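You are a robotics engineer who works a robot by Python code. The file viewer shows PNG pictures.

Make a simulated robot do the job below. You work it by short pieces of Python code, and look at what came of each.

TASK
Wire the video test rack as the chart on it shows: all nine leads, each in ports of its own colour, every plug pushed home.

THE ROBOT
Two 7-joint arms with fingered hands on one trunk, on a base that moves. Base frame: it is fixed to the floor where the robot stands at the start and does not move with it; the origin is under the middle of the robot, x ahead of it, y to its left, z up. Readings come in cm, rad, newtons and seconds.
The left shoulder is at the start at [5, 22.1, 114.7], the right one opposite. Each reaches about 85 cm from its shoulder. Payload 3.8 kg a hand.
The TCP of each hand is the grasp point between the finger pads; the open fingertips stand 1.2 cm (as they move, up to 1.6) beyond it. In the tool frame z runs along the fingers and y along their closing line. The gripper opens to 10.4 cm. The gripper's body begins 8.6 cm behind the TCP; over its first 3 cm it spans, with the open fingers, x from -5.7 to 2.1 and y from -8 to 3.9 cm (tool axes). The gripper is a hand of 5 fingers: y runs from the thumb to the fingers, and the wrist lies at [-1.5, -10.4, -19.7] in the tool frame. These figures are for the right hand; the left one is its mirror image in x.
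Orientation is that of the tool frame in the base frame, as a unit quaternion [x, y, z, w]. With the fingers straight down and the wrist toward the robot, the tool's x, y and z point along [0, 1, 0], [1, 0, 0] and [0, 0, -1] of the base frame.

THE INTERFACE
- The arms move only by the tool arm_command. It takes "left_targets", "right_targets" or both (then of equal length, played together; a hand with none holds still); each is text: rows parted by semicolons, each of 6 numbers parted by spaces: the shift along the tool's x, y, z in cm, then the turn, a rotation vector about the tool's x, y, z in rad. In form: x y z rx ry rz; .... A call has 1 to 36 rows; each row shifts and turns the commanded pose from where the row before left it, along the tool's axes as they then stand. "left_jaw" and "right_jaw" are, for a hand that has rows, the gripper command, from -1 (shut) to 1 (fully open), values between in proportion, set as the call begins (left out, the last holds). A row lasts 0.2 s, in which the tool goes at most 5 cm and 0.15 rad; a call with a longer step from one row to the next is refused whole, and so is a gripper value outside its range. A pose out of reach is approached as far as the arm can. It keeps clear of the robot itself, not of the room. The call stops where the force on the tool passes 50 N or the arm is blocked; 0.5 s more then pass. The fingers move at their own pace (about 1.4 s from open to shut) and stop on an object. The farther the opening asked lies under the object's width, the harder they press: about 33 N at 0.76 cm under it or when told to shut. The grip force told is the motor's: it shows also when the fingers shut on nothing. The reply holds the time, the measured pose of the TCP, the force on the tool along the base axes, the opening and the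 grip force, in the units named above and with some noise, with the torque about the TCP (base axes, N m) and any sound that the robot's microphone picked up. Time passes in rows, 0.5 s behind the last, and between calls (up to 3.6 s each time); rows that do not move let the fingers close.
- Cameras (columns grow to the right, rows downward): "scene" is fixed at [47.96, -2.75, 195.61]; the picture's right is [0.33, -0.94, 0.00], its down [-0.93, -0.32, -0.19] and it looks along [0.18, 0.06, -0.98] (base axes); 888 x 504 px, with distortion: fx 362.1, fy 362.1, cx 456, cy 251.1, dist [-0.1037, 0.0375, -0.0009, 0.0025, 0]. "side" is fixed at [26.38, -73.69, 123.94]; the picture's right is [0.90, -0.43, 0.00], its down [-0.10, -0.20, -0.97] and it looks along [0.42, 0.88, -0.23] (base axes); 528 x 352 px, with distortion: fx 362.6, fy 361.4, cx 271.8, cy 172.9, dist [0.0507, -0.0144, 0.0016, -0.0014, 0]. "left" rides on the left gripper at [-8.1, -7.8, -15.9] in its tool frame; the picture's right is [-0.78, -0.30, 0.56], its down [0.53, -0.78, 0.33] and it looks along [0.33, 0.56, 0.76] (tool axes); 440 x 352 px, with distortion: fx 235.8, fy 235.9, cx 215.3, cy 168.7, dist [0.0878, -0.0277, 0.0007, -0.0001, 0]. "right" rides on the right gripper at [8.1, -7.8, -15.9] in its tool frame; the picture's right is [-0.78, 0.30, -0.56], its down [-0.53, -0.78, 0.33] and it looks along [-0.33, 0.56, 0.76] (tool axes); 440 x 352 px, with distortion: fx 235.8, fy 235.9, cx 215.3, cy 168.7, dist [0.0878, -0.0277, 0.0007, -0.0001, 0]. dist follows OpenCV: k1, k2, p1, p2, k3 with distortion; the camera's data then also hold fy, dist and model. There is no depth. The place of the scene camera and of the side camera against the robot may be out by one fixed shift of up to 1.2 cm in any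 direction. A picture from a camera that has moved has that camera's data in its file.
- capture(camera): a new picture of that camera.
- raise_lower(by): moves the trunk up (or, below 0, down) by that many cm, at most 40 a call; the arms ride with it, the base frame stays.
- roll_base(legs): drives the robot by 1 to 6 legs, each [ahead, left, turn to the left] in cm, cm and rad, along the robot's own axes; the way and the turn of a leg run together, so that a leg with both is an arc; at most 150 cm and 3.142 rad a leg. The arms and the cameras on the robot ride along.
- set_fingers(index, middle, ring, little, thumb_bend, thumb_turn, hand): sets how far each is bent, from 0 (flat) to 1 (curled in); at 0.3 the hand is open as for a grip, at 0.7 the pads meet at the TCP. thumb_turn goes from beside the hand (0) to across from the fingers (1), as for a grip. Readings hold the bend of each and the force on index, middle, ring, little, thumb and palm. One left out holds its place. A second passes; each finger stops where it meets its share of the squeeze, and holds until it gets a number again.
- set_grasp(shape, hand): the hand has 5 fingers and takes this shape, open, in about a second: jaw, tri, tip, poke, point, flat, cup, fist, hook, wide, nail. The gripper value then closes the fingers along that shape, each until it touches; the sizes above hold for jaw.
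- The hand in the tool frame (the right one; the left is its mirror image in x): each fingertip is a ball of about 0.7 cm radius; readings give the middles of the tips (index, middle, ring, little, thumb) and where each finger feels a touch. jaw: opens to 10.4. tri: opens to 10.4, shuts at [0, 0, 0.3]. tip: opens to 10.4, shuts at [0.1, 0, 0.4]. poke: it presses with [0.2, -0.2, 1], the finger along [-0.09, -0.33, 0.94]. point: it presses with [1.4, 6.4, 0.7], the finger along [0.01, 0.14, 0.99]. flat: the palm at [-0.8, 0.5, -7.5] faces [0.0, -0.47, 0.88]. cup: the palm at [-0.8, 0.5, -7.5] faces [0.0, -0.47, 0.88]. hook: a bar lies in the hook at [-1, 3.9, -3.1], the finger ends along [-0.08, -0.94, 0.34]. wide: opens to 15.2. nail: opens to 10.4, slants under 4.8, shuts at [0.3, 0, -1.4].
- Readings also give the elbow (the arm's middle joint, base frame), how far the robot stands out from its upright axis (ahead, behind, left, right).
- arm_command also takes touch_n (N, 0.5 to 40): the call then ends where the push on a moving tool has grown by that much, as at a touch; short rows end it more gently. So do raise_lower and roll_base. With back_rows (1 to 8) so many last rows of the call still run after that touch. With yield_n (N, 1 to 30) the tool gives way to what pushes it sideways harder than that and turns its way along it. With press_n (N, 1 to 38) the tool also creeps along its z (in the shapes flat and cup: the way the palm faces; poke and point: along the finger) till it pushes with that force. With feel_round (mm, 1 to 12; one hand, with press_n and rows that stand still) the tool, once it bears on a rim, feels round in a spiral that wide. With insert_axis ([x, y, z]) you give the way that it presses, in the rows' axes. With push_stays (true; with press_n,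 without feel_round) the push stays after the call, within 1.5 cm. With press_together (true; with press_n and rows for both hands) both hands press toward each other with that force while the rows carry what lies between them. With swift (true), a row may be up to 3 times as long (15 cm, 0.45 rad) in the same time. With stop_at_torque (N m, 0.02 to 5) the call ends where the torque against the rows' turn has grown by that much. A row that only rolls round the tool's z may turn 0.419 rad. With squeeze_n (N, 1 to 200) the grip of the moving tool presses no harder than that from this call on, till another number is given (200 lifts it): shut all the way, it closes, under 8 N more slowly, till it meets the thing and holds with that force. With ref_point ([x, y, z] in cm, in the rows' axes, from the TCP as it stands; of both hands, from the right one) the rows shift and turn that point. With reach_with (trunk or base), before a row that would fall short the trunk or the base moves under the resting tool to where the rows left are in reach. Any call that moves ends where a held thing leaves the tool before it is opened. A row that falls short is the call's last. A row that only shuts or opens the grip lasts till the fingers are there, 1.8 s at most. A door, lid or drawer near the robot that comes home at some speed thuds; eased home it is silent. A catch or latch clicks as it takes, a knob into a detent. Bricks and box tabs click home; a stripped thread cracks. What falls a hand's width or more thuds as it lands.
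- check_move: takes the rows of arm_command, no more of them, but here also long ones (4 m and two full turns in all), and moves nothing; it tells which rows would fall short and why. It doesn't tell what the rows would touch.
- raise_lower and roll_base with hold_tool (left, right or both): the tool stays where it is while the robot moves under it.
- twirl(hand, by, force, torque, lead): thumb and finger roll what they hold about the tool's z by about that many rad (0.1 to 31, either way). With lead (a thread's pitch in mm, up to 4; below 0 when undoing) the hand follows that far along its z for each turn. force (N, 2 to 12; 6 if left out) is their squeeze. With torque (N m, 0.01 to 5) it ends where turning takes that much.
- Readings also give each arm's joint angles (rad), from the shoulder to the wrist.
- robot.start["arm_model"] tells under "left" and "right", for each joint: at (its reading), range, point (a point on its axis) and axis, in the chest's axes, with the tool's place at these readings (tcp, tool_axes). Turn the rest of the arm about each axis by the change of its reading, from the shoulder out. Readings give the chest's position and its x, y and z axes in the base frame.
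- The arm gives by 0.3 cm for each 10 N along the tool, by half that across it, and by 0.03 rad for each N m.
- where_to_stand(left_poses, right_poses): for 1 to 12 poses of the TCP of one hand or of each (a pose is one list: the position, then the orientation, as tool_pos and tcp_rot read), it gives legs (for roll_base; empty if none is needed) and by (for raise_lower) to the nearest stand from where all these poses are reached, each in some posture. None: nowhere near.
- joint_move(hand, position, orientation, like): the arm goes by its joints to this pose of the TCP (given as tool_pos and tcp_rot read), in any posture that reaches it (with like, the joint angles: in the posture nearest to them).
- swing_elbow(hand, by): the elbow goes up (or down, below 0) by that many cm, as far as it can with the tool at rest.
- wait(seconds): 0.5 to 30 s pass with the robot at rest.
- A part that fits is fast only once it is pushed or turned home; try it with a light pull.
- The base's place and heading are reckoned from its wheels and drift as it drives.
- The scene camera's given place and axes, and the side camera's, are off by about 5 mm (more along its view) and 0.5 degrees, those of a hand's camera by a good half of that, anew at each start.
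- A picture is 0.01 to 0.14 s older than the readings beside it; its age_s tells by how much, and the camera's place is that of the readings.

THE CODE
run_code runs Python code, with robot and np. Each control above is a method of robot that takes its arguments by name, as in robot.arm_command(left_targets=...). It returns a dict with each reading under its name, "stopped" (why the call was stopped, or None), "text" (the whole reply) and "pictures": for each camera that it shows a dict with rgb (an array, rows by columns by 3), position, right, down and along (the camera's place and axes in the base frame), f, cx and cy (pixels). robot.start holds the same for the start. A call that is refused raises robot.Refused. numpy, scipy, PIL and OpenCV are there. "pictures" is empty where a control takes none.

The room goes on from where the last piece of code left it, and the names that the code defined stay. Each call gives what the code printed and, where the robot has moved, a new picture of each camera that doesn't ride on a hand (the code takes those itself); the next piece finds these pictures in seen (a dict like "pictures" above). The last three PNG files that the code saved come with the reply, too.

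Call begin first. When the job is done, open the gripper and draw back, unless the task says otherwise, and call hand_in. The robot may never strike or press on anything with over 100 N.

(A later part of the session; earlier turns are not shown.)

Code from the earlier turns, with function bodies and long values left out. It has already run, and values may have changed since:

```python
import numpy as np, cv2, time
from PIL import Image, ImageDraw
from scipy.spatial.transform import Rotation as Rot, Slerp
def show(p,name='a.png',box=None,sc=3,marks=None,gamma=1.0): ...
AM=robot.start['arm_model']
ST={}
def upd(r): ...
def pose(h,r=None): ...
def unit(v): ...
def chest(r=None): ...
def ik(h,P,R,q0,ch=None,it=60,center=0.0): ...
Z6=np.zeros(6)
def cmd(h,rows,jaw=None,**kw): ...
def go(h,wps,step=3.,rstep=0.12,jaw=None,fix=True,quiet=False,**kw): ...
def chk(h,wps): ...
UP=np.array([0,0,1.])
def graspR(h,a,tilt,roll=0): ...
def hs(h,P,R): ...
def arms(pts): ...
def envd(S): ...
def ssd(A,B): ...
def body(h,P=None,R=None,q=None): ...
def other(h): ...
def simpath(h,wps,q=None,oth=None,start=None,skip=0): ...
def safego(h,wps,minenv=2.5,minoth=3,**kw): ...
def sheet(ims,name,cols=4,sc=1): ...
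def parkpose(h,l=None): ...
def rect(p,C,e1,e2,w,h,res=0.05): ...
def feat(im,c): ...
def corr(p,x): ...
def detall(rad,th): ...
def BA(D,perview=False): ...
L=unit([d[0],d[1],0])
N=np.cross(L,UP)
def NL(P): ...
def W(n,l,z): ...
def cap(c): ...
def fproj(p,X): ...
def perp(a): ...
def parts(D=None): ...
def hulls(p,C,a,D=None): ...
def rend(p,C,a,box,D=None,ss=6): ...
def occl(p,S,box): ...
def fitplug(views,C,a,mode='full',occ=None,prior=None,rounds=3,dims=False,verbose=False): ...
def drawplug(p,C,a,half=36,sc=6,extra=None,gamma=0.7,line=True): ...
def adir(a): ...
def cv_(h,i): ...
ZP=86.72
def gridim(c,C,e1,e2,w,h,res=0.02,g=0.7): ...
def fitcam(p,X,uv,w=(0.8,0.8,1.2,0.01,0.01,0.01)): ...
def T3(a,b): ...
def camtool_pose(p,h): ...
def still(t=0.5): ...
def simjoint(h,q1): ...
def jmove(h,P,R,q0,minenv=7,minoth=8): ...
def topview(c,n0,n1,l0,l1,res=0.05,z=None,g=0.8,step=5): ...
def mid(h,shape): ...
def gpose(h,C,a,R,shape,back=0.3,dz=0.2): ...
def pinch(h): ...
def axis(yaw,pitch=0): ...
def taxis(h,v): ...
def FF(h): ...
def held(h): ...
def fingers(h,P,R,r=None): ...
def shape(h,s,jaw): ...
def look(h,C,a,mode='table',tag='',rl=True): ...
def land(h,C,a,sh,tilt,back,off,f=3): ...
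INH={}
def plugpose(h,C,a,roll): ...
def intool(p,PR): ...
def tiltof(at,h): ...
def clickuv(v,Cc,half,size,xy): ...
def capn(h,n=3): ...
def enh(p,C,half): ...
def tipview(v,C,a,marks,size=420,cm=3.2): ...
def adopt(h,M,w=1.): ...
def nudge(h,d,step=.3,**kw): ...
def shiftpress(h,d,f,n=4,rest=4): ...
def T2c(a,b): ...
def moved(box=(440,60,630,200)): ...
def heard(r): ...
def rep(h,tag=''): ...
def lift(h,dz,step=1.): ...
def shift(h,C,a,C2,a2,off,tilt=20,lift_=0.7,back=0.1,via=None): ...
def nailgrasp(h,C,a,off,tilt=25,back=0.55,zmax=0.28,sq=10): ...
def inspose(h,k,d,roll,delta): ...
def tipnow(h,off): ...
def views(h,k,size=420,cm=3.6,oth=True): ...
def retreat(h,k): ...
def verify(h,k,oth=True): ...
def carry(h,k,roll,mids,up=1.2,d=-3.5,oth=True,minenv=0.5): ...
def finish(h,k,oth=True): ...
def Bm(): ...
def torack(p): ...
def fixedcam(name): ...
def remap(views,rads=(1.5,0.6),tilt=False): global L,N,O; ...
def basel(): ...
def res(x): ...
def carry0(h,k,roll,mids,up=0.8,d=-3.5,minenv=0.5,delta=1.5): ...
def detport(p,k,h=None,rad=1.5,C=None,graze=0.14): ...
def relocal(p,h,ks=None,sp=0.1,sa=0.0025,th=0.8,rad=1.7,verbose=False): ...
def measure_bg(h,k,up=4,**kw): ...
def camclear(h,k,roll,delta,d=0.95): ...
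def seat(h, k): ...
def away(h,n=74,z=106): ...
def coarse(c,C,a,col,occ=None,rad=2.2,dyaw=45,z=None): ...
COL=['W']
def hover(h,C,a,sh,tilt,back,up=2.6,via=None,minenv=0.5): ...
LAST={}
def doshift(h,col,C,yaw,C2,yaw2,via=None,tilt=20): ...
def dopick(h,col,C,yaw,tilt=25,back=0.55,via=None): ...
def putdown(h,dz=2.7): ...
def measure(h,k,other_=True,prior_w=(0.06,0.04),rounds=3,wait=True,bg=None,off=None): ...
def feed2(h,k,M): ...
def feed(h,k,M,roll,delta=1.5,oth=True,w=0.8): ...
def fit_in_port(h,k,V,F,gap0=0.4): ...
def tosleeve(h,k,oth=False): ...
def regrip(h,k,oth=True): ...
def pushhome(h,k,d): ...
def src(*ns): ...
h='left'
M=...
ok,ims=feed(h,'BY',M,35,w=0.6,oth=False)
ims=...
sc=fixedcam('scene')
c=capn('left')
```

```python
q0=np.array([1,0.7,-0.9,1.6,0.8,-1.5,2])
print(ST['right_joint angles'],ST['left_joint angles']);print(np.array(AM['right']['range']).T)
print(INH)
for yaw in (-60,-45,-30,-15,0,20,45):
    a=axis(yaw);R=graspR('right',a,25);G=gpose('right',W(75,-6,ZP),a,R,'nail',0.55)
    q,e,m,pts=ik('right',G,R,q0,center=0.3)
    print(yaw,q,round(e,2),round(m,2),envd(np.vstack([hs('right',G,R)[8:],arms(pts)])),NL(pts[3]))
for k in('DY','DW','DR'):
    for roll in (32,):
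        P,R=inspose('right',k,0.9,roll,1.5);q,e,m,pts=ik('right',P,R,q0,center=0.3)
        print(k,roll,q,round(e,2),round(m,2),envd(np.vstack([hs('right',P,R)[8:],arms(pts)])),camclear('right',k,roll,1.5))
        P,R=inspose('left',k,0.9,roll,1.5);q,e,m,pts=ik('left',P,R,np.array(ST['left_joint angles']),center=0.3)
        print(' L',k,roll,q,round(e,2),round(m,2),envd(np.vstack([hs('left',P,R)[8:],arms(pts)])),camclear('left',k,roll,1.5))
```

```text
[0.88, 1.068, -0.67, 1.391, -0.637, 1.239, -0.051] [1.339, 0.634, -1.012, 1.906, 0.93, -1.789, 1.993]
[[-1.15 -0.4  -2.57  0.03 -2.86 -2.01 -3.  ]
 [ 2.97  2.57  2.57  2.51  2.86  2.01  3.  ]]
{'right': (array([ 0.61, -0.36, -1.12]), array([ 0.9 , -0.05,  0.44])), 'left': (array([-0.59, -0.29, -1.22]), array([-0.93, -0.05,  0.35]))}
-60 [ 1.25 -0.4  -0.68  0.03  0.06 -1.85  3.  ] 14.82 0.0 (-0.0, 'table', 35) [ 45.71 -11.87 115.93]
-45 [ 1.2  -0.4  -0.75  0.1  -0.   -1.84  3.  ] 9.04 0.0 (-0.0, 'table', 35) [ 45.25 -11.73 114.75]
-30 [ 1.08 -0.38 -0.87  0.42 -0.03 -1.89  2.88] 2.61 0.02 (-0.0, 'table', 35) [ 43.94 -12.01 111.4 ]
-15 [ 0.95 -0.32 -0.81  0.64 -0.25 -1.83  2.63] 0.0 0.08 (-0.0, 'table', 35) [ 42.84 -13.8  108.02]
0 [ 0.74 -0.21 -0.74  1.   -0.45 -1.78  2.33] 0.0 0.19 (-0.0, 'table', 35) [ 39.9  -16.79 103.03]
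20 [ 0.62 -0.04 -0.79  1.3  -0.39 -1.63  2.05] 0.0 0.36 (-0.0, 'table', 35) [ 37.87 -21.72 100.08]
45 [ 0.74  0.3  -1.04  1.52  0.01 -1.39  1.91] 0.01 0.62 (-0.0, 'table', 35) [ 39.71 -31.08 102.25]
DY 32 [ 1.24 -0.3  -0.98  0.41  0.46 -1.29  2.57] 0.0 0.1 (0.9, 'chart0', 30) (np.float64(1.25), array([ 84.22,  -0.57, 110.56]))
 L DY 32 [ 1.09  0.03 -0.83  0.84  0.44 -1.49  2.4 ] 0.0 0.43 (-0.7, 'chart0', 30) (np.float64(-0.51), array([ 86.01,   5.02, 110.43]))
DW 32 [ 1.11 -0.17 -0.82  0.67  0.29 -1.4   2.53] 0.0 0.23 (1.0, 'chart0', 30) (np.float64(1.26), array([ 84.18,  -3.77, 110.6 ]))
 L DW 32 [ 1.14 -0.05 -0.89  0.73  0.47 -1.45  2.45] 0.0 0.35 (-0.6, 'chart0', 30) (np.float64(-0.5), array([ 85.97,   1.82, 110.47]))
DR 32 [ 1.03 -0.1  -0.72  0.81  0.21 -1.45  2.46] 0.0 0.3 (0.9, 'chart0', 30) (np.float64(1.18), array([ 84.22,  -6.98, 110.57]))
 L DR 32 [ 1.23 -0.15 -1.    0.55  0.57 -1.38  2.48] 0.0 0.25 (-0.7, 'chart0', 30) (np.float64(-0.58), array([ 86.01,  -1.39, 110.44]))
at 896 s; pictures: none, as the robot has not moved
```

```python
cp,cR=chest();print(NL(cp),basel())
INH0={'right':(np.array([.6,-.33,-1.17]),unit([.91,-.04,.42])),'left':(np.array([-.6,-.3,-1.2]),unit([-.93,-.04,.37]))}
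INH.update(INH0)
def mg(h,P,R,dl,dn=0,q=q0):
    qq,e,m,pts=ik(h,P,R,q,center=0.3,ch=(cp+L*dl+N*dn,cR))
    d=envd(arms(pts))
    return '%.2f/%.0f'%(m,d[0]) if e<0.1 else 'X'
for dl in (0,6,12,18,24,30):
    print('base l',round(basel()[1]+dl))
    def pk(h,n,l,yaw,t,sh):
        a=axis(yaw);R=graspR(h,a,t);return mg(h,gpose(h,W(n,l,ZP),a,R,sh,0.3),R,dl)
    print('  R rev pick',[pk('right',n,l,90,12,'tip') for n,l in((68.6,-12.5),(61.6,-12),(55.5,-14),(51,-13.7))],'rev put',[pk('right',75,-6,y,12,'tip') for y in(150,170,190,210)])
    print('  R pick',[pk('right',75,-6,y,25,'nail') for y in(-30,-15,0,15)],'ins',[mg('right',*inspose('right',k,0.9,32,1.5),dl) for k in('DY','DR','OY','OR','MY','MR')])
    print('  R nat',[pk('right',n,l,90,22,'nail') for n,l in((58.7,37.7),(52.5,36))])
    print('  L rev pick',[pk('left',n,l,-90,12,'tip') for n,l in((68.7,37.7),(61.6,37.8))],'rev put',[pk('left',70,36,y,12,'tip') for y in(-150,-170,-190)])
    print('  L pick',[pk('left',70,36,y,22,'nail') for y in(45,30,15,0)],'ins',[mg('left',*inspose('left',k,0.9,33,1.5),dl) for k in('AR','AY','MY','MR')])
```

```text
[ 16.68  -2.68 123.74] [17.57 -2.57  0.  ]
base l -3
  R rev pick ['0.65/15', '0.40/15', '0.20/15', '0.07/16'] rev put ['0.73/5', '0.46/1', 'X', 'X']
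  R pick ['X', '0.08/11', '0.19/11', '0.31/9'] ins ['0.09/6', '0.31/6', 'X', 'X', '0.34/8', '0.35/8']
  R nat ['X', 'X']
  L rev pick ['0.93/10', '0.68/11'] rev put ['0.58/6', 'X', 'X']
  L pick ['0.19/9', '0.19/8', '0.23/9', '0.39/12'] ins ['0.57/8', '0.60/9', '0.36/8', '0.11/8']
base l 3
  R rev pick ['0.63/15', '0.38/15', '0.18/15', '0.05/16'] rev put ['0.84/5', '0.54/1', 'X', 'X']
  R pick ['0.10/9', '0.16/11', '0.26/9', '0.37/8'] ins ['0.30/6', '0.42/6', 'X', '0.22/8', '0.35/8', '0.35/8']
  R nat ['X', '0.02/12']
  L rev pick ['0.80/10', '0.55/11'] rev put ['0.68/6', '0.44/5', 'X']
  L pick ['0.17/9', '0.21/8', '0.21/7', '0.30/10'] ins ['0.51/8', '0.57/9', '0.14/8', 'X']
base l 9
  R rev pick ['0.65/15', '0.39/15', '0.21/15', '0.08/16'] rev put ['0.83/5', '0.52/1', 'X', 'X']
  R pick ['0.14/9', '0.22/9', '0.31/8', '0.41/8'] ins ['0.41/6', '0.50/6', '0.21/8', '0.37/8', '0.35/8', '0.39/8']
  R nat ['0.16/12', '0.24/11']
  L rev pick ['0.70/10', '0.45/11'] rev put ['0.77/6', '0.53/5', '0.33/3']
  L pick ['0.11/9', '0.18/8', '0.23/7', '0.26/8'] ins ['0.45/8', '0.52/9', 'X', 'X']
base l 15
  R rev pick ['0.70/15', '0.45/15', '0.28/15', '0.16/16'] rev put ['0.76/5', '0.35/1', 'X', 'X']
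  R pick ['0.18/9', '0.27/8', '0.35/8', '0.44/8'] ins ['0.50/6', '0.52/6', '0.36/8', '0.35/8', '0.39/8', '0.46/8']
  R nat ['0.36/11', '0.43/10']
  L rev pick ['0.65/10', '0.39/11'] rev put ['0.85/6', '0.60/5', '0.40/3']
  L pick ['0.05/9', '0.12/9', '0.21/8', '0.26/7'] ins ['0.40/8', '0.46/9', 'X', 'X']
base l 21
  R rev pick ['0.80/15', '0.54/15', '0.39/15', '0.27/16'] rev put ['0.68/5', 'X', 'X', 'X']
  R pick ['0.24/9', '0.31/8', '0.37/8', '0.50/10'] ins ['0.52/6', '0.57/6', '0.35/8', '0.36/8', '0.45/8', '0.52/8']
  R nat ['0.57/10', '0.60/10']
  L rev pick ['0.62/10', '0.37/11'] rev put ['0.91/6', '0.67/5', '0.46/3']
  L pick ['0.00/9', '0.06/10', '0.15/8', '0.25/8'] ins ['0.37/8', '0.40/9', 'X', 'X']
base l 27
  R rev pick ['0.92/15', '0.66/15', '0.54/15', '0.42/16'] rev put ['0.43/5', 'X', 'X', 'X']
  R pick ['0.28/9', '0.33/8', '0.42/9', '0.60/11'] ins ['0.56/6', '0.64/6', '0.35/8', '0.40/8', '0.52/8', '0.59/8']
  R nat ['0.65/11', '0.45/11']
  L rev pick ['0.64/10', '0.38/11'] rev put ['0.96/6', '0.72/5', '0.50/3']
  L pick ['X', '0.01/11', '0.10/9', '0.20/8'] ins ['0.37/8', '0.37/9', 'X', 'X']
at 896 s; pictures: none, as the robot has not moved
```

```python
r=safego('left',[(W(66,22,116),graspR('left',axis(-55),22,15))],quiet=True)
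r=upd(robot.roll_base(legs=[[0,17.5,0]]));print(r['stopped'],basel())
still()
cl=capn('left');cr=capn('right')
sheet([cl['rgb'],cr['rgb']],'v.png',2,1.5)
print(cl.get('h'),cr.get('h'))
r=jmove('right',W(66,-8,114),graspR('right',axis(50),22,15),q0)
```

```text
None [17.86 14.87  0.  ]
left right
jmove [ 1.65  1.2  -1.27  2.06  1.33 -1.52  1.7 ] 0.0 ((6.7, 'chart12', 43), 38.5)
NOT MOVING
at 901 s; pictures: scene, side, v.png
```

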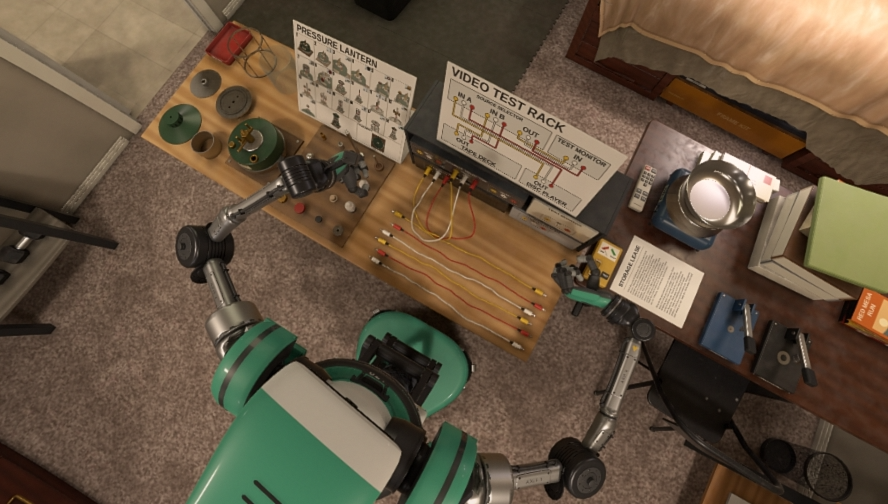

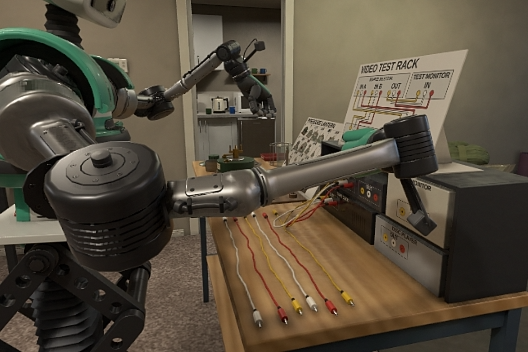

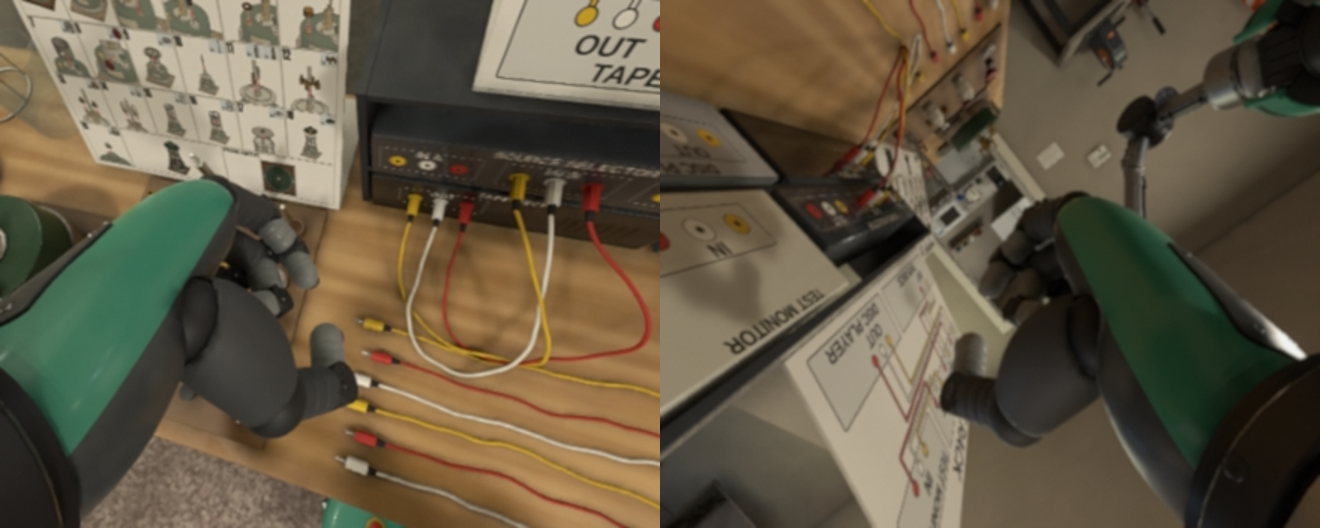

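```python
P,R=pose('right')
r=safego('right',[(P-N*11+UP*3-L*3,R)],quiet=True)
r=jmove('right',W(64,-10,113),graspR('right',axis(40),22,15),q0)
if r:
    safego('right',[(W(70,-3,103),graspR('right',axis(30),25,15))],quiet=True);still()
    cr=capn('right');cl=capn('left')
    remap([cl,cr],rads=(2.2,1.0,0.6))
    for c in(cl,cr): relocal(c,c['h'],verbose=True)
    sheet([cl['rgb'],cr['rgb']],'v.png',2,1.5)
```

```text
jmove [ 1.61  1.27 -1.24  2.15  1.28 -1.59  1.88] 0.0 ((12.4, 'chart5', 43), 40.3)
None [ 1.54  1.26 -1.17  2.15  1.26 -1.6   1.88] [ 31.99 -34.33 123.62]
8 shift [-0.04  0.36 -0.  ] deg 0.23 rms 0.20
8 shift [ 0. -0. -0.] deg 0.00 rms 0.20
8 shift [-0.  0. -0.] deg 0.00 rms 0.20
reloc left ['AY', 'AW', 'AR'] [-0.   -0.03  0.01] [ 0.02 -0.05  0.05] rms 0.08
reloc right ['MY', 'MR', 'DY', 'DW', 'DR'] [-0.02 -0.01  0.08] [0.01 0.   0.18] rms 0.05
at 909 s; pictures: scene, side, v.png
```

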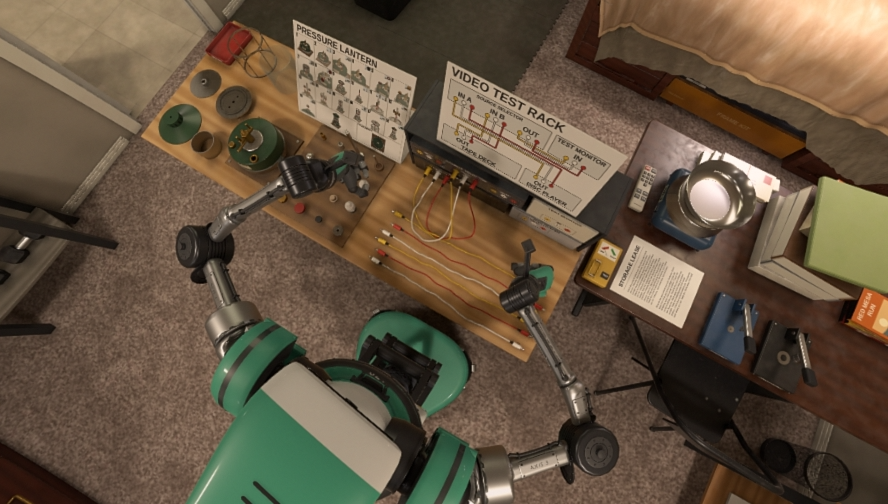

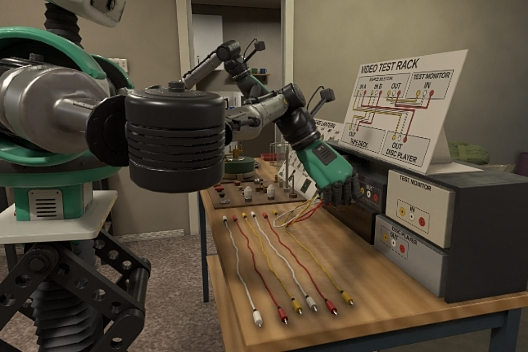

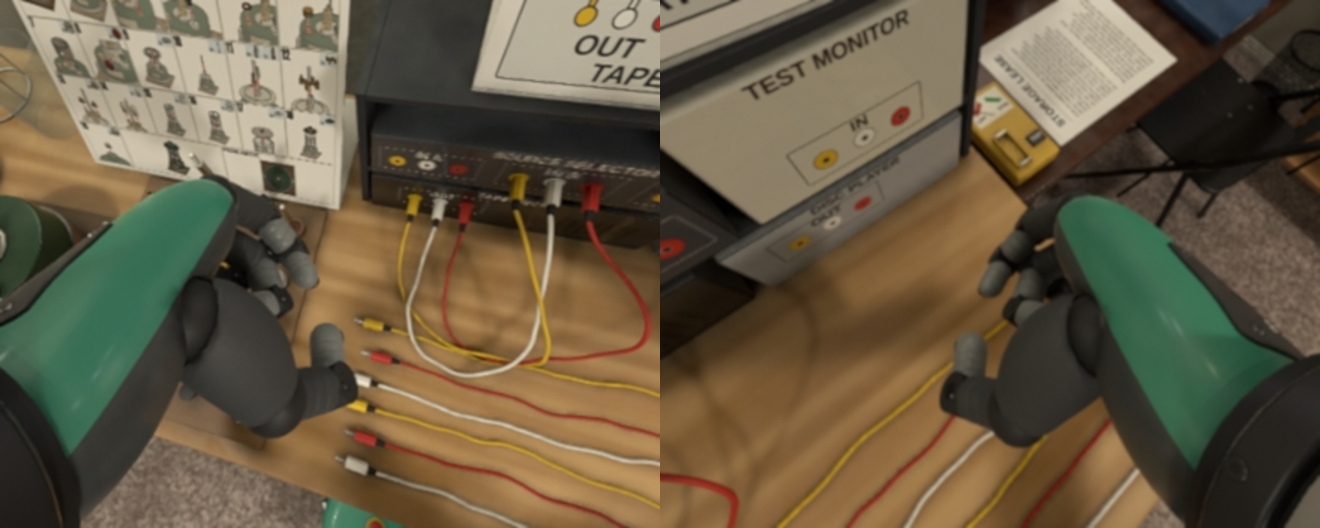

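```python
lib='''
SG=[1]
def gR(h,a,tilt): return graspR(h,a*SG[0],tilt)
def hover(h,C,a,sh,tilt,back,up=2.6,via=None,minenv=0.5):
    for it in range(2):
        Rg=gR(h,a,tilt);G=gpose(h,C,a,Rg,sh,back)
        vv=[] if not via or it else (via if isinstance(via,list) else [via])
        wps=vv+[(G+UP*up-Rg[:,1]*0.4*up-a*0.3*SG[0],Rg)]
        if not safego(h,wps,minenv=minenv,quiet=True): return None
        still();c=capn(h,2);c,n=relocal(c,h);Pc,Rc=camtool_pose(c,h);F=fingers(h,Pc,Rc)
        C0,a0,sc=coarse(c,C,a,COL[0],F)
        C1,a1,e=fitplug([c],C0,a0,'table',occ=[F]);dC=np.linalg.norm(C1-C);da=np.degrees(np.arccos(min(1,a1@a)))
        print('hover ports',n,'score %.2f'%sc,'plug',NL(C1),'yaw %.0f'%adir(a1)[0],'e %.2f'%e,'moved %.1f'%dC)
        if sc<0.55 or np.linalg.norm(C1-C0)>0.45: print('unsure');LAST['im']=drawplug(c,C1,a1,50,4);return None
        C,a=C1,a1
        if dC<0.7 and da<12: break
    return c,C1,a1,(pose(h)[0]-Pc)*np.array([.6,.6,0])
def land(h,C,a,sh,tilt,back,off,f=3):
    Rg=gR(h,a,tilt);G=gpose(h,C,a,Rg,sh,back)+off
    r=go(h,[(G+UP*1.5,Rg)],step=0.8,rstep=.06,touch_n=3,quiet=True)
    if not r['stopped']: r=go(h,[(G+UP*0.45,Rg)],step=0.4,touch_n=2.5,quiet=True,fix=False)
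    r=cmd(h,[Z6]*7,press_n=f,insert_axis=taxis(h,-UP));rep(h,'landed')
    P,R=pose(h);return (P+R@mid(h,sh))[2]-ZP
def shift(h,C,a,C2,a2,off,tilt=20,lift_=0.7,back=0.1,mids=(),op=-0.58):
    z=land(h,C,a,'tip',tilt,back,off)
    if z>0.62: print('too high',z);return False
    cmd(h,[Z6]*4,jaw=-1,squeeze_n=4,press_n=3,insert_axis=taxis(h,-UP))
    if not held(h): rep(h,'NOT HELD');return False
    P,R=pose(h);wps=[(P+UP*lift_,R)]
    for n_,l_,y_,dz in list(mids)+[(*NL(C2)[:2],adir(a2)[0],lift_)]:
        R2=gR(h,axis(y_),tilt);G2=gpose(h,W(n_,l_,ZP),axis(y_),R2,'tip',back);G2[2]=P[2];wps.append((G2+UP*dz,R2))
    r=go(h,wps+[(G2+UP*0.15,R2)],step=1.0,rstep=0.1,fix=False,quiet=True);rep(h,'moved')
    cmd(h,[Z6]*4,jaw=op,squeeze_n=200)
    lift(h,3.5)
    return True
def doshift(h,col,C,yaw,C2,yaw2,via=None,tilt=20,rev=False,op=-0.64,**kw):
    COL[0]=col;SG[0]=-1 if rev else 1
    try:
        R2=gR(h,axis(yaw2),tilt);R1=gR(h,axis(yaw),tilt)
        G1=gpose(h,W(*C,ZP),axis(yaw),R1,'tip',.1)+UP;G2=gpose(h,W(*C2,ZP),axis(yaw2),R2,'tip',.1)+UP
        sp=simpath(h,([via] if via and not isinstance(via,list) else via or [])+[(G1,R1),(G2,R2)]);print(sp)
        if sp['e']>0.3 or sp['m']<0.04 or sp['env'][0]<0.3: return False,[]
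        shape(h,'tip',op)
        o=hover(h,W(*C,ZP),axis(yaw),'tip',tilt,0.1,via=via)
        if o is None: return False,[LAST.pop('im')] if 'im' in LAST else []
        c,C1,a,off=o;im=drawplug(c,C1,a,42,5)
        return shift(h,C1,a,W(*C2,ZP),axis(yaw2),off,tilt=tilt,**kw),[im]
    finally: SG[0]=1
def big(h): return Image.fromarray(capn(h,2)['rgb']).crop((44,0,396,352)).resize((420,420))
'''
open('/workdir/lib23.py','w').write(lib);exec(lib)
h='right'
ok,ims=doshift(h,'Y',(68.6,-12.5),-90,(74.5,-7),-25,via=(W(69,-11,96),graspR(h,axis(85),12,0)),tilt=10,rev=True)
print(ok)
sheet(ims+[big(h)],'v.png',3,1)
```

```text
{'e': 0.0, 'm': 0.47, 'env': (1.8, 'table', 43), 'oth': 36.8, 'q': array([ 1.09,  0.66, -1.05,  0.99,  1.77, -1.22, -0.99])}
hover ports 2 score 0.96 plug [ 68.51 -12.37  86.72] yaw -90 e 0.10 moved 0.2
landed pinch [ 68.54 -12.2   86.77] F [-0.2 -0.1  0.9] ff [0.0, 0.1, 0.1, 0.0, 4.7, 0.1] op 1.89 tch [(4, [-0.7, -1.92, 1.22])]   
moved pinch [74.31 -7.27 86.87] F [-0.3 -0.   1.2] ff [5.1, 0.0, 0.1, 0.0, 4.9, 0.0] op 0.39 tch [(0, [0.06, 0.52, 0.61]), (4, [0.05, -0.72, 0.51])]   
True
at 929 s; pictures: scene, side, v.png
```

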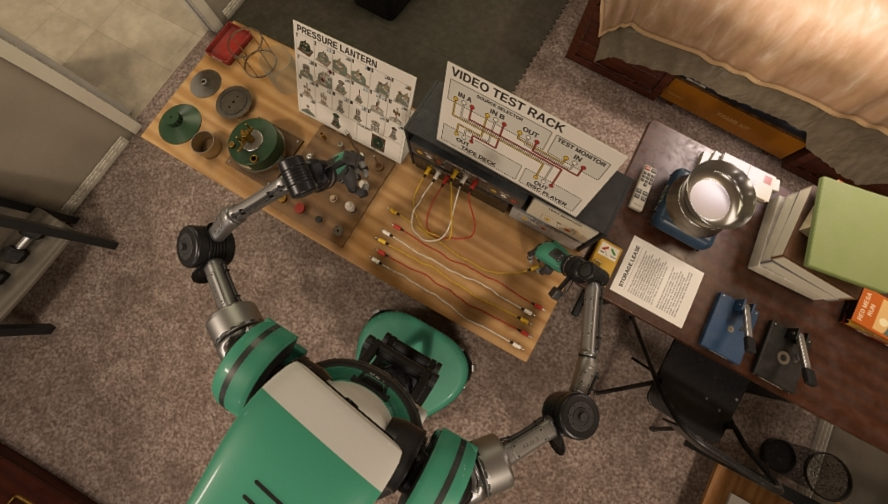

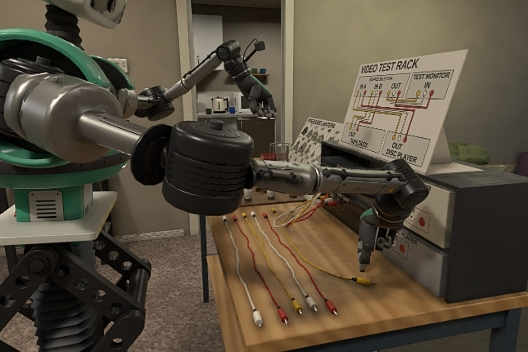

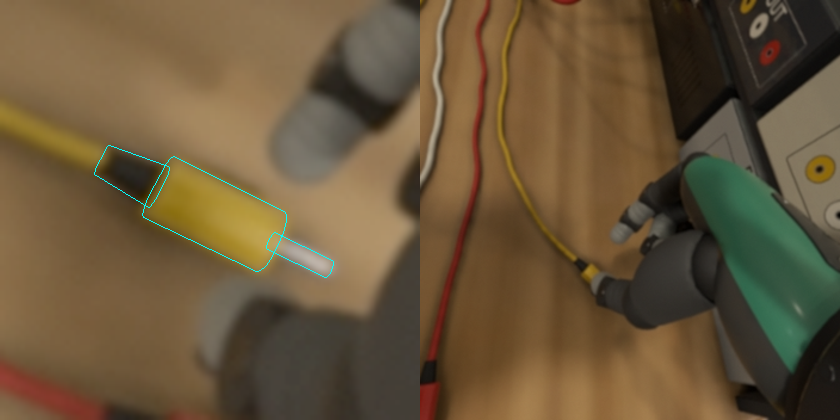

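```python
r=safego(h,[(W(70,-8,97),graspR(h,axis(100),12,0)),(W(70,-9,97),graspR(h,axis(40),20,0)),(W(71,-9,96),graspR(h,axis(0),25,0))],quiet=True)
still()
c=capn(h,2);c,n=relocal(c,h)
topview(c,58,86,-22,10,0.04).save('v.png')
sc=fixedcam('scene')
topview(sc,45,92,-22,48,0.06).save('top.png')
```

```text
NOT GOING right {'e': 0.0, 'm': 0.02, 'env': (5.1, 'rack', 30), 'oth': 31.2, 'q': array([ 0.99,  0.68, -1.1 ,  1.81,  0.36, -1.99,  2.47])}
at 929 s; pictures: scene, side, v.png, top.png
```

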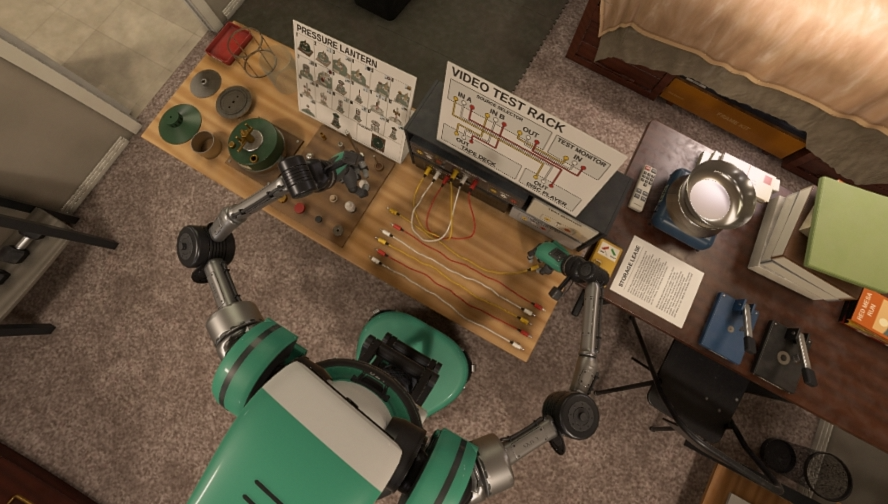

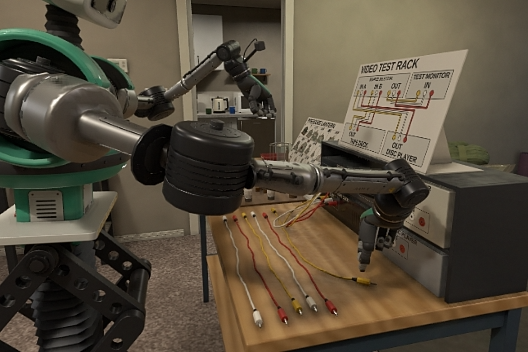

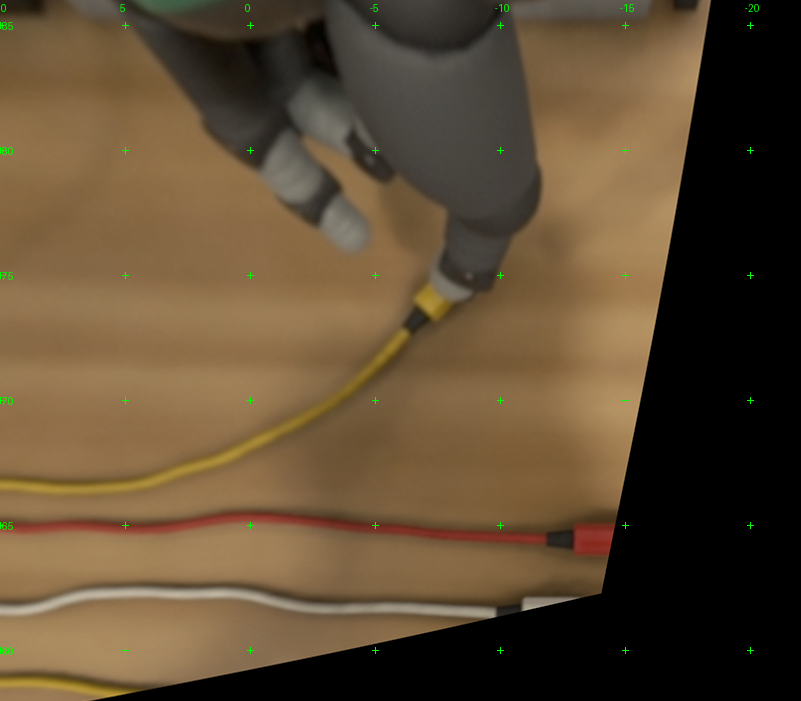

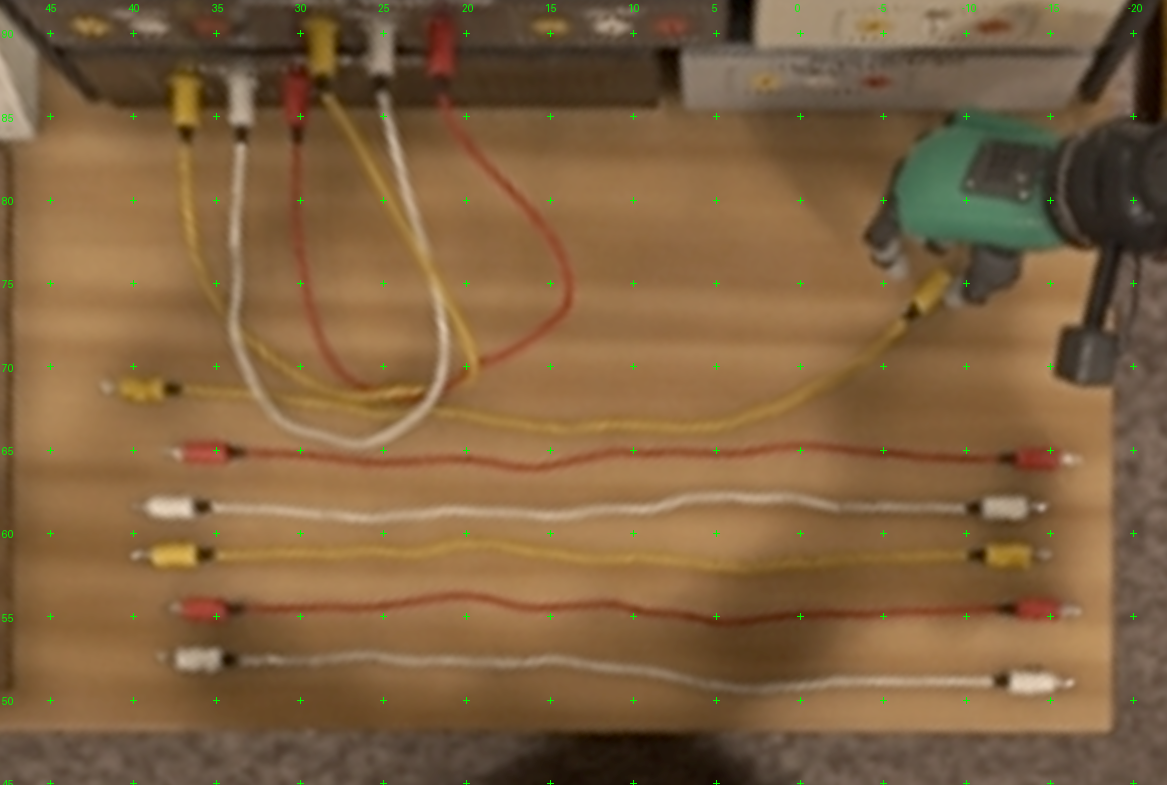

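```python
vias=[(W(71,-8,95),graspR(h,axis(100),12,0)),(W(71,-8,95),graspR(h,axis(40),20,8)),(W(72,-8,92),graspR(h,axis(-15),25,10))]
for yaw in(-42,-35,-30):
  for tilt in (22,25,28):
    a=axis(yaw);Rg=graspR(h,a,tilt);G=gpose(h,W(74.4,-7.8,ZP),a,Rg,'nail',.55)
    print(yaw,tilt,simpath(h,vias+[(G+UP*2.6-Rg[:,1]*1.04-a*.3,Rg)]),simpath(h,vias+[(G+UP*2.6-Rg[:,1]*1.04-a*.3,Rg),(G,Rg)])['q'])
```

```text
-42 22 {'e': 4.35, 'm': 0.0, 'env': (1.6, 'table', 43), 'oth': 29.3, 'q': array([ 0.96,  0.  , -0.64,  0.83, -0.12, -2.01,  2.71])} [ 0.88 -0.06 -0.45  0.82 -0.35 -1.99  2.64]
-42 25 {'e': 4.24, 'm': 0.0, 'env': (1.7, 'table', 43), 'oth': 28.8, 'q': array([ 0.92, -0.02, -0.58,  0.86, -0.25, -2.01,  2.7 ])} [ 0.84 -0.1  -0.37  0.84 -0.5  -1.97  2.63]
-42 28 {'e': 4.07, 'm': 0.0, 'env': (1.7, 'table', 43), 'oth': 28.3, 'q': array([ 0.88, -0.05, -0.53,  0.89, -0.36, -2.01,  2.7 ])} [ 0.8  -0.13 -0.32  0.87 -0.62 -1.94  2.63]
-35 22 {'e': 3.15, 'm': 0.0, 'env': (1.6, 'table', 43), 'oth': 28.9, 'q': array([ 0.96,  0.13, -0.85,  0.99,  0.09, -2.01,  2.71])} [ 0.86  0.07 -0.67  0.96 -0.14 -2.01  2.63]
-35 25 {'e': 2.94, 'm': 0.0, 'env': (1.7, 'table', 43), 'oth': 28.4, 'q': array([ 0.93,  0.12, -0.82,  1.02,  0.  , -2.01,  2.72])} [ 0.81  0.04 -0.61  0.99 -0.26 -1.99  2.62]
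-35 28 {'e': 2.55, 'm': 0.0, 'env': (1.7, 'table', 43), 'oth': 28.0, 'q': array([ 0.89,  0.11, -0.79,  1.04, -0.09, -2.01,  2.73])} [ 0.77  0.01 -0.55  1.02 -0.38 -1.97  2.62]
-30 22 {'e': 2.56, 'm': 0.0, 'env': (1.6, 'table', 43), 'oth': 28.7, 'q': array([ 0.94,  0.18, -0.87,  1.08,  0.09, -2.01,  2.66])} [ 0.83  0.12 -0.7   1.05 -0.12 -1.99  2.57]
-30 25 {'e': 2.24, 'm': 0.0, 'env': (1.7, 'table', 43), 'oth': 28.3, 'q': array([ 0.9 ,  0.17, -0.84,  1.11,  0.01, -2.01,  2.67])} [ 0.78  0.09 -0.64  1.08 -0.25 -1.98  2.56]
-30 28 {'e': 1.75, 'm': 0.0, 'env': (1.7, 'table', 43), 'oth': 28.0, 'q': array([ 0.86,  0.16, -0.82,  1.14, -0.08, -2.01,  2.68])} [ 0.73  0.06 -0.59  1.11 -0.36 -1.95  2.56]
at 929 s; pictures: none, as the robot has not moved
```

```python
a=axis(-42);Rg=graspR(h,a,25);G=gpose(h,W(74.4,-7.8,ZP),a,Rg,'nail',.55)
r=chk(h,vias+[(G+UP*2.6-Rg[:,1]*1.04-a*.3,Rg),(G,Rg)]);print(r['text'] if isinstance(r,dict) else r)
cp,cR=chest();print(cR)
print({k:v for k,v in ST.items() if 'trunk' in k or 'height' in k or 'lift' in k})
for dz,dn,dl in((0,0,0),(6,0,0),(12,0,0),(0,-6,0),(0,4,0),(0,0,8),(6,0,8)):
    o=[]
    for yaw in(-42,-25,-10):
        a=axis(yaw);Rg=graspR(h,a,25);G=gpose(h,W(74.4,-7.8,ZP),a,Rg,'nail',.55)+UP*2.6
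        q,e,m,pts=ik(h,G,Rg,np.array([1,-.2,-.7,.8,-.3,-1.8,2.6]),center=0.3,ch=(cp+UP*dz+N*dn+L*dl,cR));o.append((round(m,2),round(e,2),q))
    print(dz,dn,dl,o)
```

```text
every row is in reach
right fingertips at the last pose, as now bent (base frame): [[70.3, -21.2, 85.1], [70.1, -17.5, 89.3], [69.2, -15.9, 89.4], [68.4, -14.8, 89.5], [73.1, -18.8, 85.2]]
[[ 0.98  0.17  0.06]
 [-0.17  0.99 -0.01]
 [-0.06  0.    1.  ]]
{'trunk travel left (down, up)': [-30.6, 15.0]}
0 0 0 [(0.09, np.float64(0.0), array([ 0.8 , -0.31,  0.04,  0.93, -1.01, -1.9 ,  2.43])), (0.17, np.float64(0.0), array([ 0.61, -0.23, -0.13,  1.23, -0.91, -1.82,  2.15])), (0.27, np.float64(0.0), array([ 0.49, -0.13, -0.21,  1.43, -0.8 , -1.72,  1.94]))]
6 0 0 [(0.14, np.float64(0.0), array([ 0.83, -0.26, -0.  ,  0.7 , -0.89, -1.79,  2.59])), (0.22, np.float64(0.0), array([ 0.6 , -0.19, -0.17,  1.07, -0.83, -1.72,  2.3 ])), (0.31, np.float64(0.0), array([ 0.47, -0.09, -0.25,  1.29, -0.74, -1.62,  2.08]))]
12 0 0 [(0.16, np.float64(0.7), array([ 0.99, -0.2 , -0.23,  0.24, -0.59, -1.59,  2.84])), (0.24, np.float64(0.0), array([ 0.65, -0.16, -0.21,  0.82, -0.76, -1.59,  2.46])), (0.34, np.float64(0.0), array([ 0.49, -0.07, -0.3 ,  1.09, -0.7 , -1.5 ,  2.23]))]
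0 -6 0 [(0.0, np.float64(1.77), array([ 1.32, -0.23, -0.12,  0.03, -0.62, -1.66,  2.75])), (0.24, np.float64(0.0), array([ 0.9 , -0.16, -0.21,  0.78, -0.71, -1.74,  2.32])), (0.32, np.float64(0.0), array([ 0.73, -0.08, -0.27,  1.09, -0.65, -1.66,  2.06]))]
0 4 0 [(0.06, np.float64(0.0), array([ 0.62, -0.34, -0.  ,  1.2 , -1.07, -1.95,  2.33])), (0.15, np.float64(0.0), array([ 0.46, -0.25, -0.14,  1.44, -0.97, -1.85,  2.08])), (0.25, np.float64(0.0), array([ 0.35, -0.15, -0.21,  1.62, -0.86, -1.74,  1.89]))]
0 0 8 [(0.16, np.float64(0.0), array([ 0.76, -0.24,  0.17,  1.04, -1.06, -1.81,  2.27])), (0.25, np.float64(0.0), array([ 0.58, -0.15,  0.01,  1.32, -0.91, -1.72,  2.01])), (0.36, np.float64(0.0), array([ 0.46, -0.04, -0.07,  1.5 , -0.74, -1.63,  1.82]))]
6 0 8 [(0.21, np.float64(0.0), array([ 0.76, -0.19,  0.13,  0.85, -0.97, -1.71,  2.42])), (0.3, np.float64(0.0), array([ 0.56, -0.1 , -0.03,  1.16, -0.84, -1.63,  2.16])), (0.41, np.float64(0.0), array([ 0.43,  0.  , -0.12,  1.36, -0.69, -1.53,  1.96]))]
at 929 s; pictures: scene, side
```

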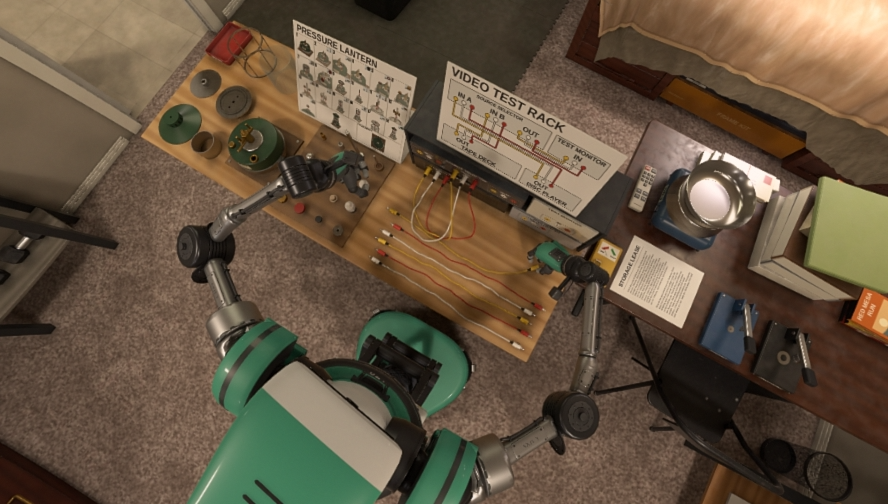

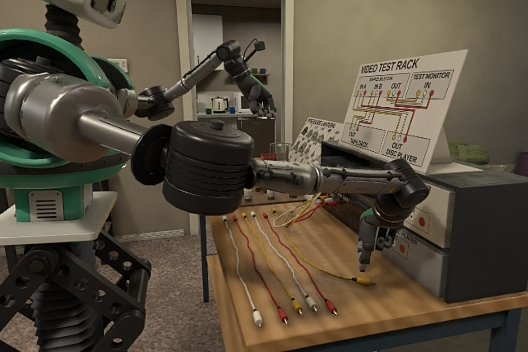

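```python
lib='''
def simpath(h,wps,q=None,oth=None,start=None,skip=0):
    P,R=start or pose(h);q=np.array(ST[h+'_joint angles'] if q is None else q);oth=body(other(h)) if oth is None else oth
    we=0;wm=9;wd=(99,);wo=99
    for P1,R1 in wps:
        P1=np.array(P1,float) if P1 is not None else P;R1=R if R1 is None else R1
        w=Rot.from_matrix(R.T@R1).as_rotvec();n=max(1,int(np.linalg.norm(P1-P)/4),int(np.linalg.norm(w)/.2))
        for i in range(1,n+1):
            p=P+(P1-P)*i/n;r=R@Rot.from_rotvec(w*i/n).as_matrix()
            q,e,m,pts=ik(h,p,r,q,it=22,center=0.3)
            if m<0.2: q,e,m,pts=ik(h,p,r,q,it=60,center=0.6)
            B=np.vstack([hs(h,p,r),arms(pts)]);d=envd(B[skip:])
            we=max(we,e);wm=min(wm,m);wd=min(wd,d,key=lambda x:x[0]);wo=min(wo,ssd(B,oth))
        P,R=P1,R1
    return dict(e=round(float(we),2),m=round(wm,2),env=wd,oth=round(wo,1),q=q)
'''
open('/workdir/lib24.py','w').write(lib);exec(lib)
r=safego(h,vias[:1],quiet=True)
r=upd(robot.raise_lower(by=5));print(r['stopped'],NL(pose(h)[0]),NL(pose('left')[0]))
r=safego(h,vias[1:],quiet=False)
if r:
    ok,ims=dopick(h,'Y',(74.4,-7.8),-42,tilt=26,back=0.55)
    print(ok,ST['right_joint angles'],NL(ST['right_elbow']));sheet(ims+[big(h)],'v.png',3,1)
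```

```text
None [ 71.01  -7.96 100.05] [ 66.27  39.3  121.04]
right at [ 69.14 -19.94  91.95] err [-0.24  0.   -0.05] ang 0.002 F [0.4, -0.4, -0.1] q [ 0.73  0.47 -0.88  1.53  0.21 -1.88  2.62]
hover ports 1 score 1.00 plug [74.54 -7.81 86.72] yaw -44 e 0.14 moved 0.1
landed pinch [74.41 -7.37 86.91] F [ 0.1 -0.4  0.4] ff [0.7, 0.0, 0.0, 0.0, 1.7, 0.0] op 2.05 tch [(0, [-0.28, 2.12, -0.76]), (4, [-0.21, -2.11, -0.72])]   
held ports 0 cam-read [-0.    0.23  0.  ] plug [75.   -7.37 86.72] [-41.3   0. ] e 0.132
in hand [ 0.9  -0.35 -1.07] [24.2 -2.5] pinch [ 0.41 -0.2  -1.55]
lifted pinch [74.47 -7.17 89.29] F [ 0.3  0.2 -0.3] ff [9.1, 0.1, 0.0, 0.0, 8.7, 0.0] op 0.7 tch [(0, [0.55, 0.51, -1.24]), (4, [0.42, -0.72, -1.28])]   
True [1.021, -0.007, -0.951, 0.546, 0.171, -1.85, 2.918] [ 45.32  -4.92 113.92]
at 954 s; pictures: scene, side, v.png
```

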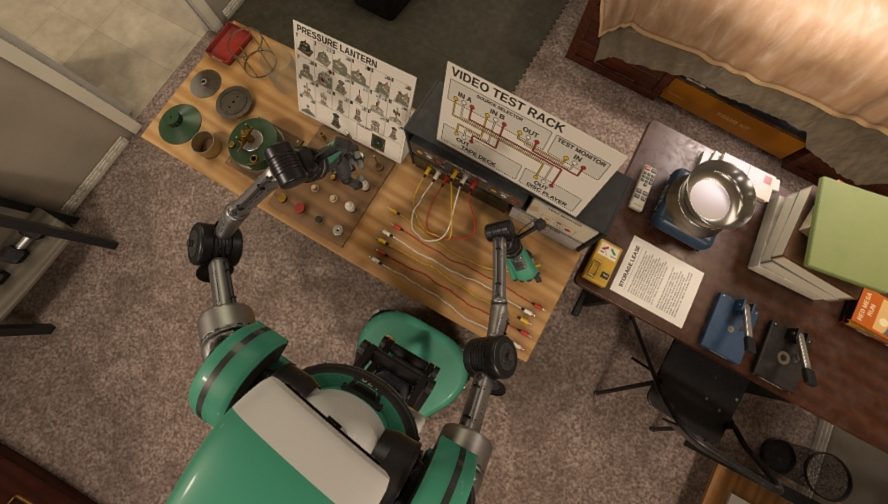

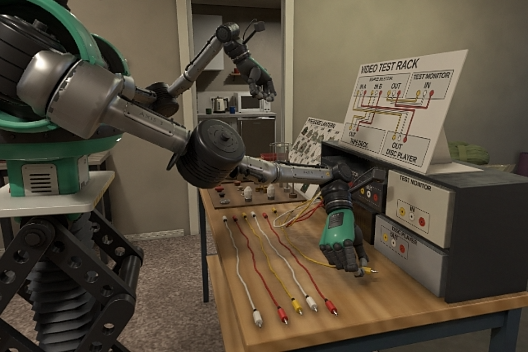

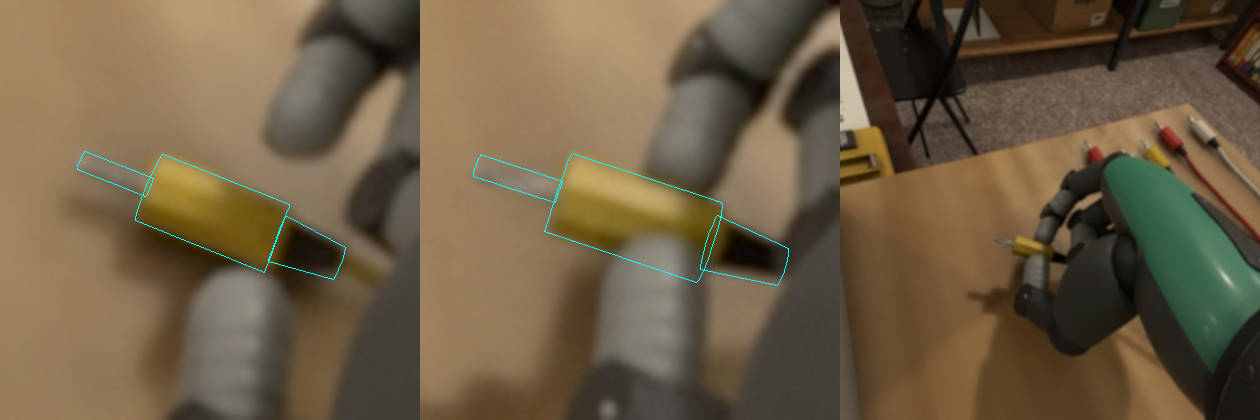

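```python
ok=carry0(h,'DY',32,[(76,-3,93,-15,20)],d=-5,up=0.8)
print(ok,ST['right_joint angles'])
if ok:
    M=measure(h,'DY',other_=False)
    sheet(M['ims']+[big(h)],'v.png',2,1)
```

```text
carried pinch [77.65  2.23 91.77] F [-0.2  0.1  0.3] ff [8.9, 0.1, 0.0, 0.0, 8.4, 0.0] op 0.69 tch [(0, [0.45, 0.53, -1.16]), (4, [0.56, -0.81, -1.15])]   
True [0.801, 0.326, -0.845, 1.3, 0.436, -1.497, 2.499]
ports 3 0 cam-read [-0.02 -0.18  0.04] tip pred [-4.98  0.08  0.77] [-0.9  1.2] fit [-5.12  0.12  0.78] [-0.7  1.2] e 0.08 in hand [ 0.77 -0.39 -1.12] [24.3 -2.6]
at 960 s; pictures: scene, side, v.png
```

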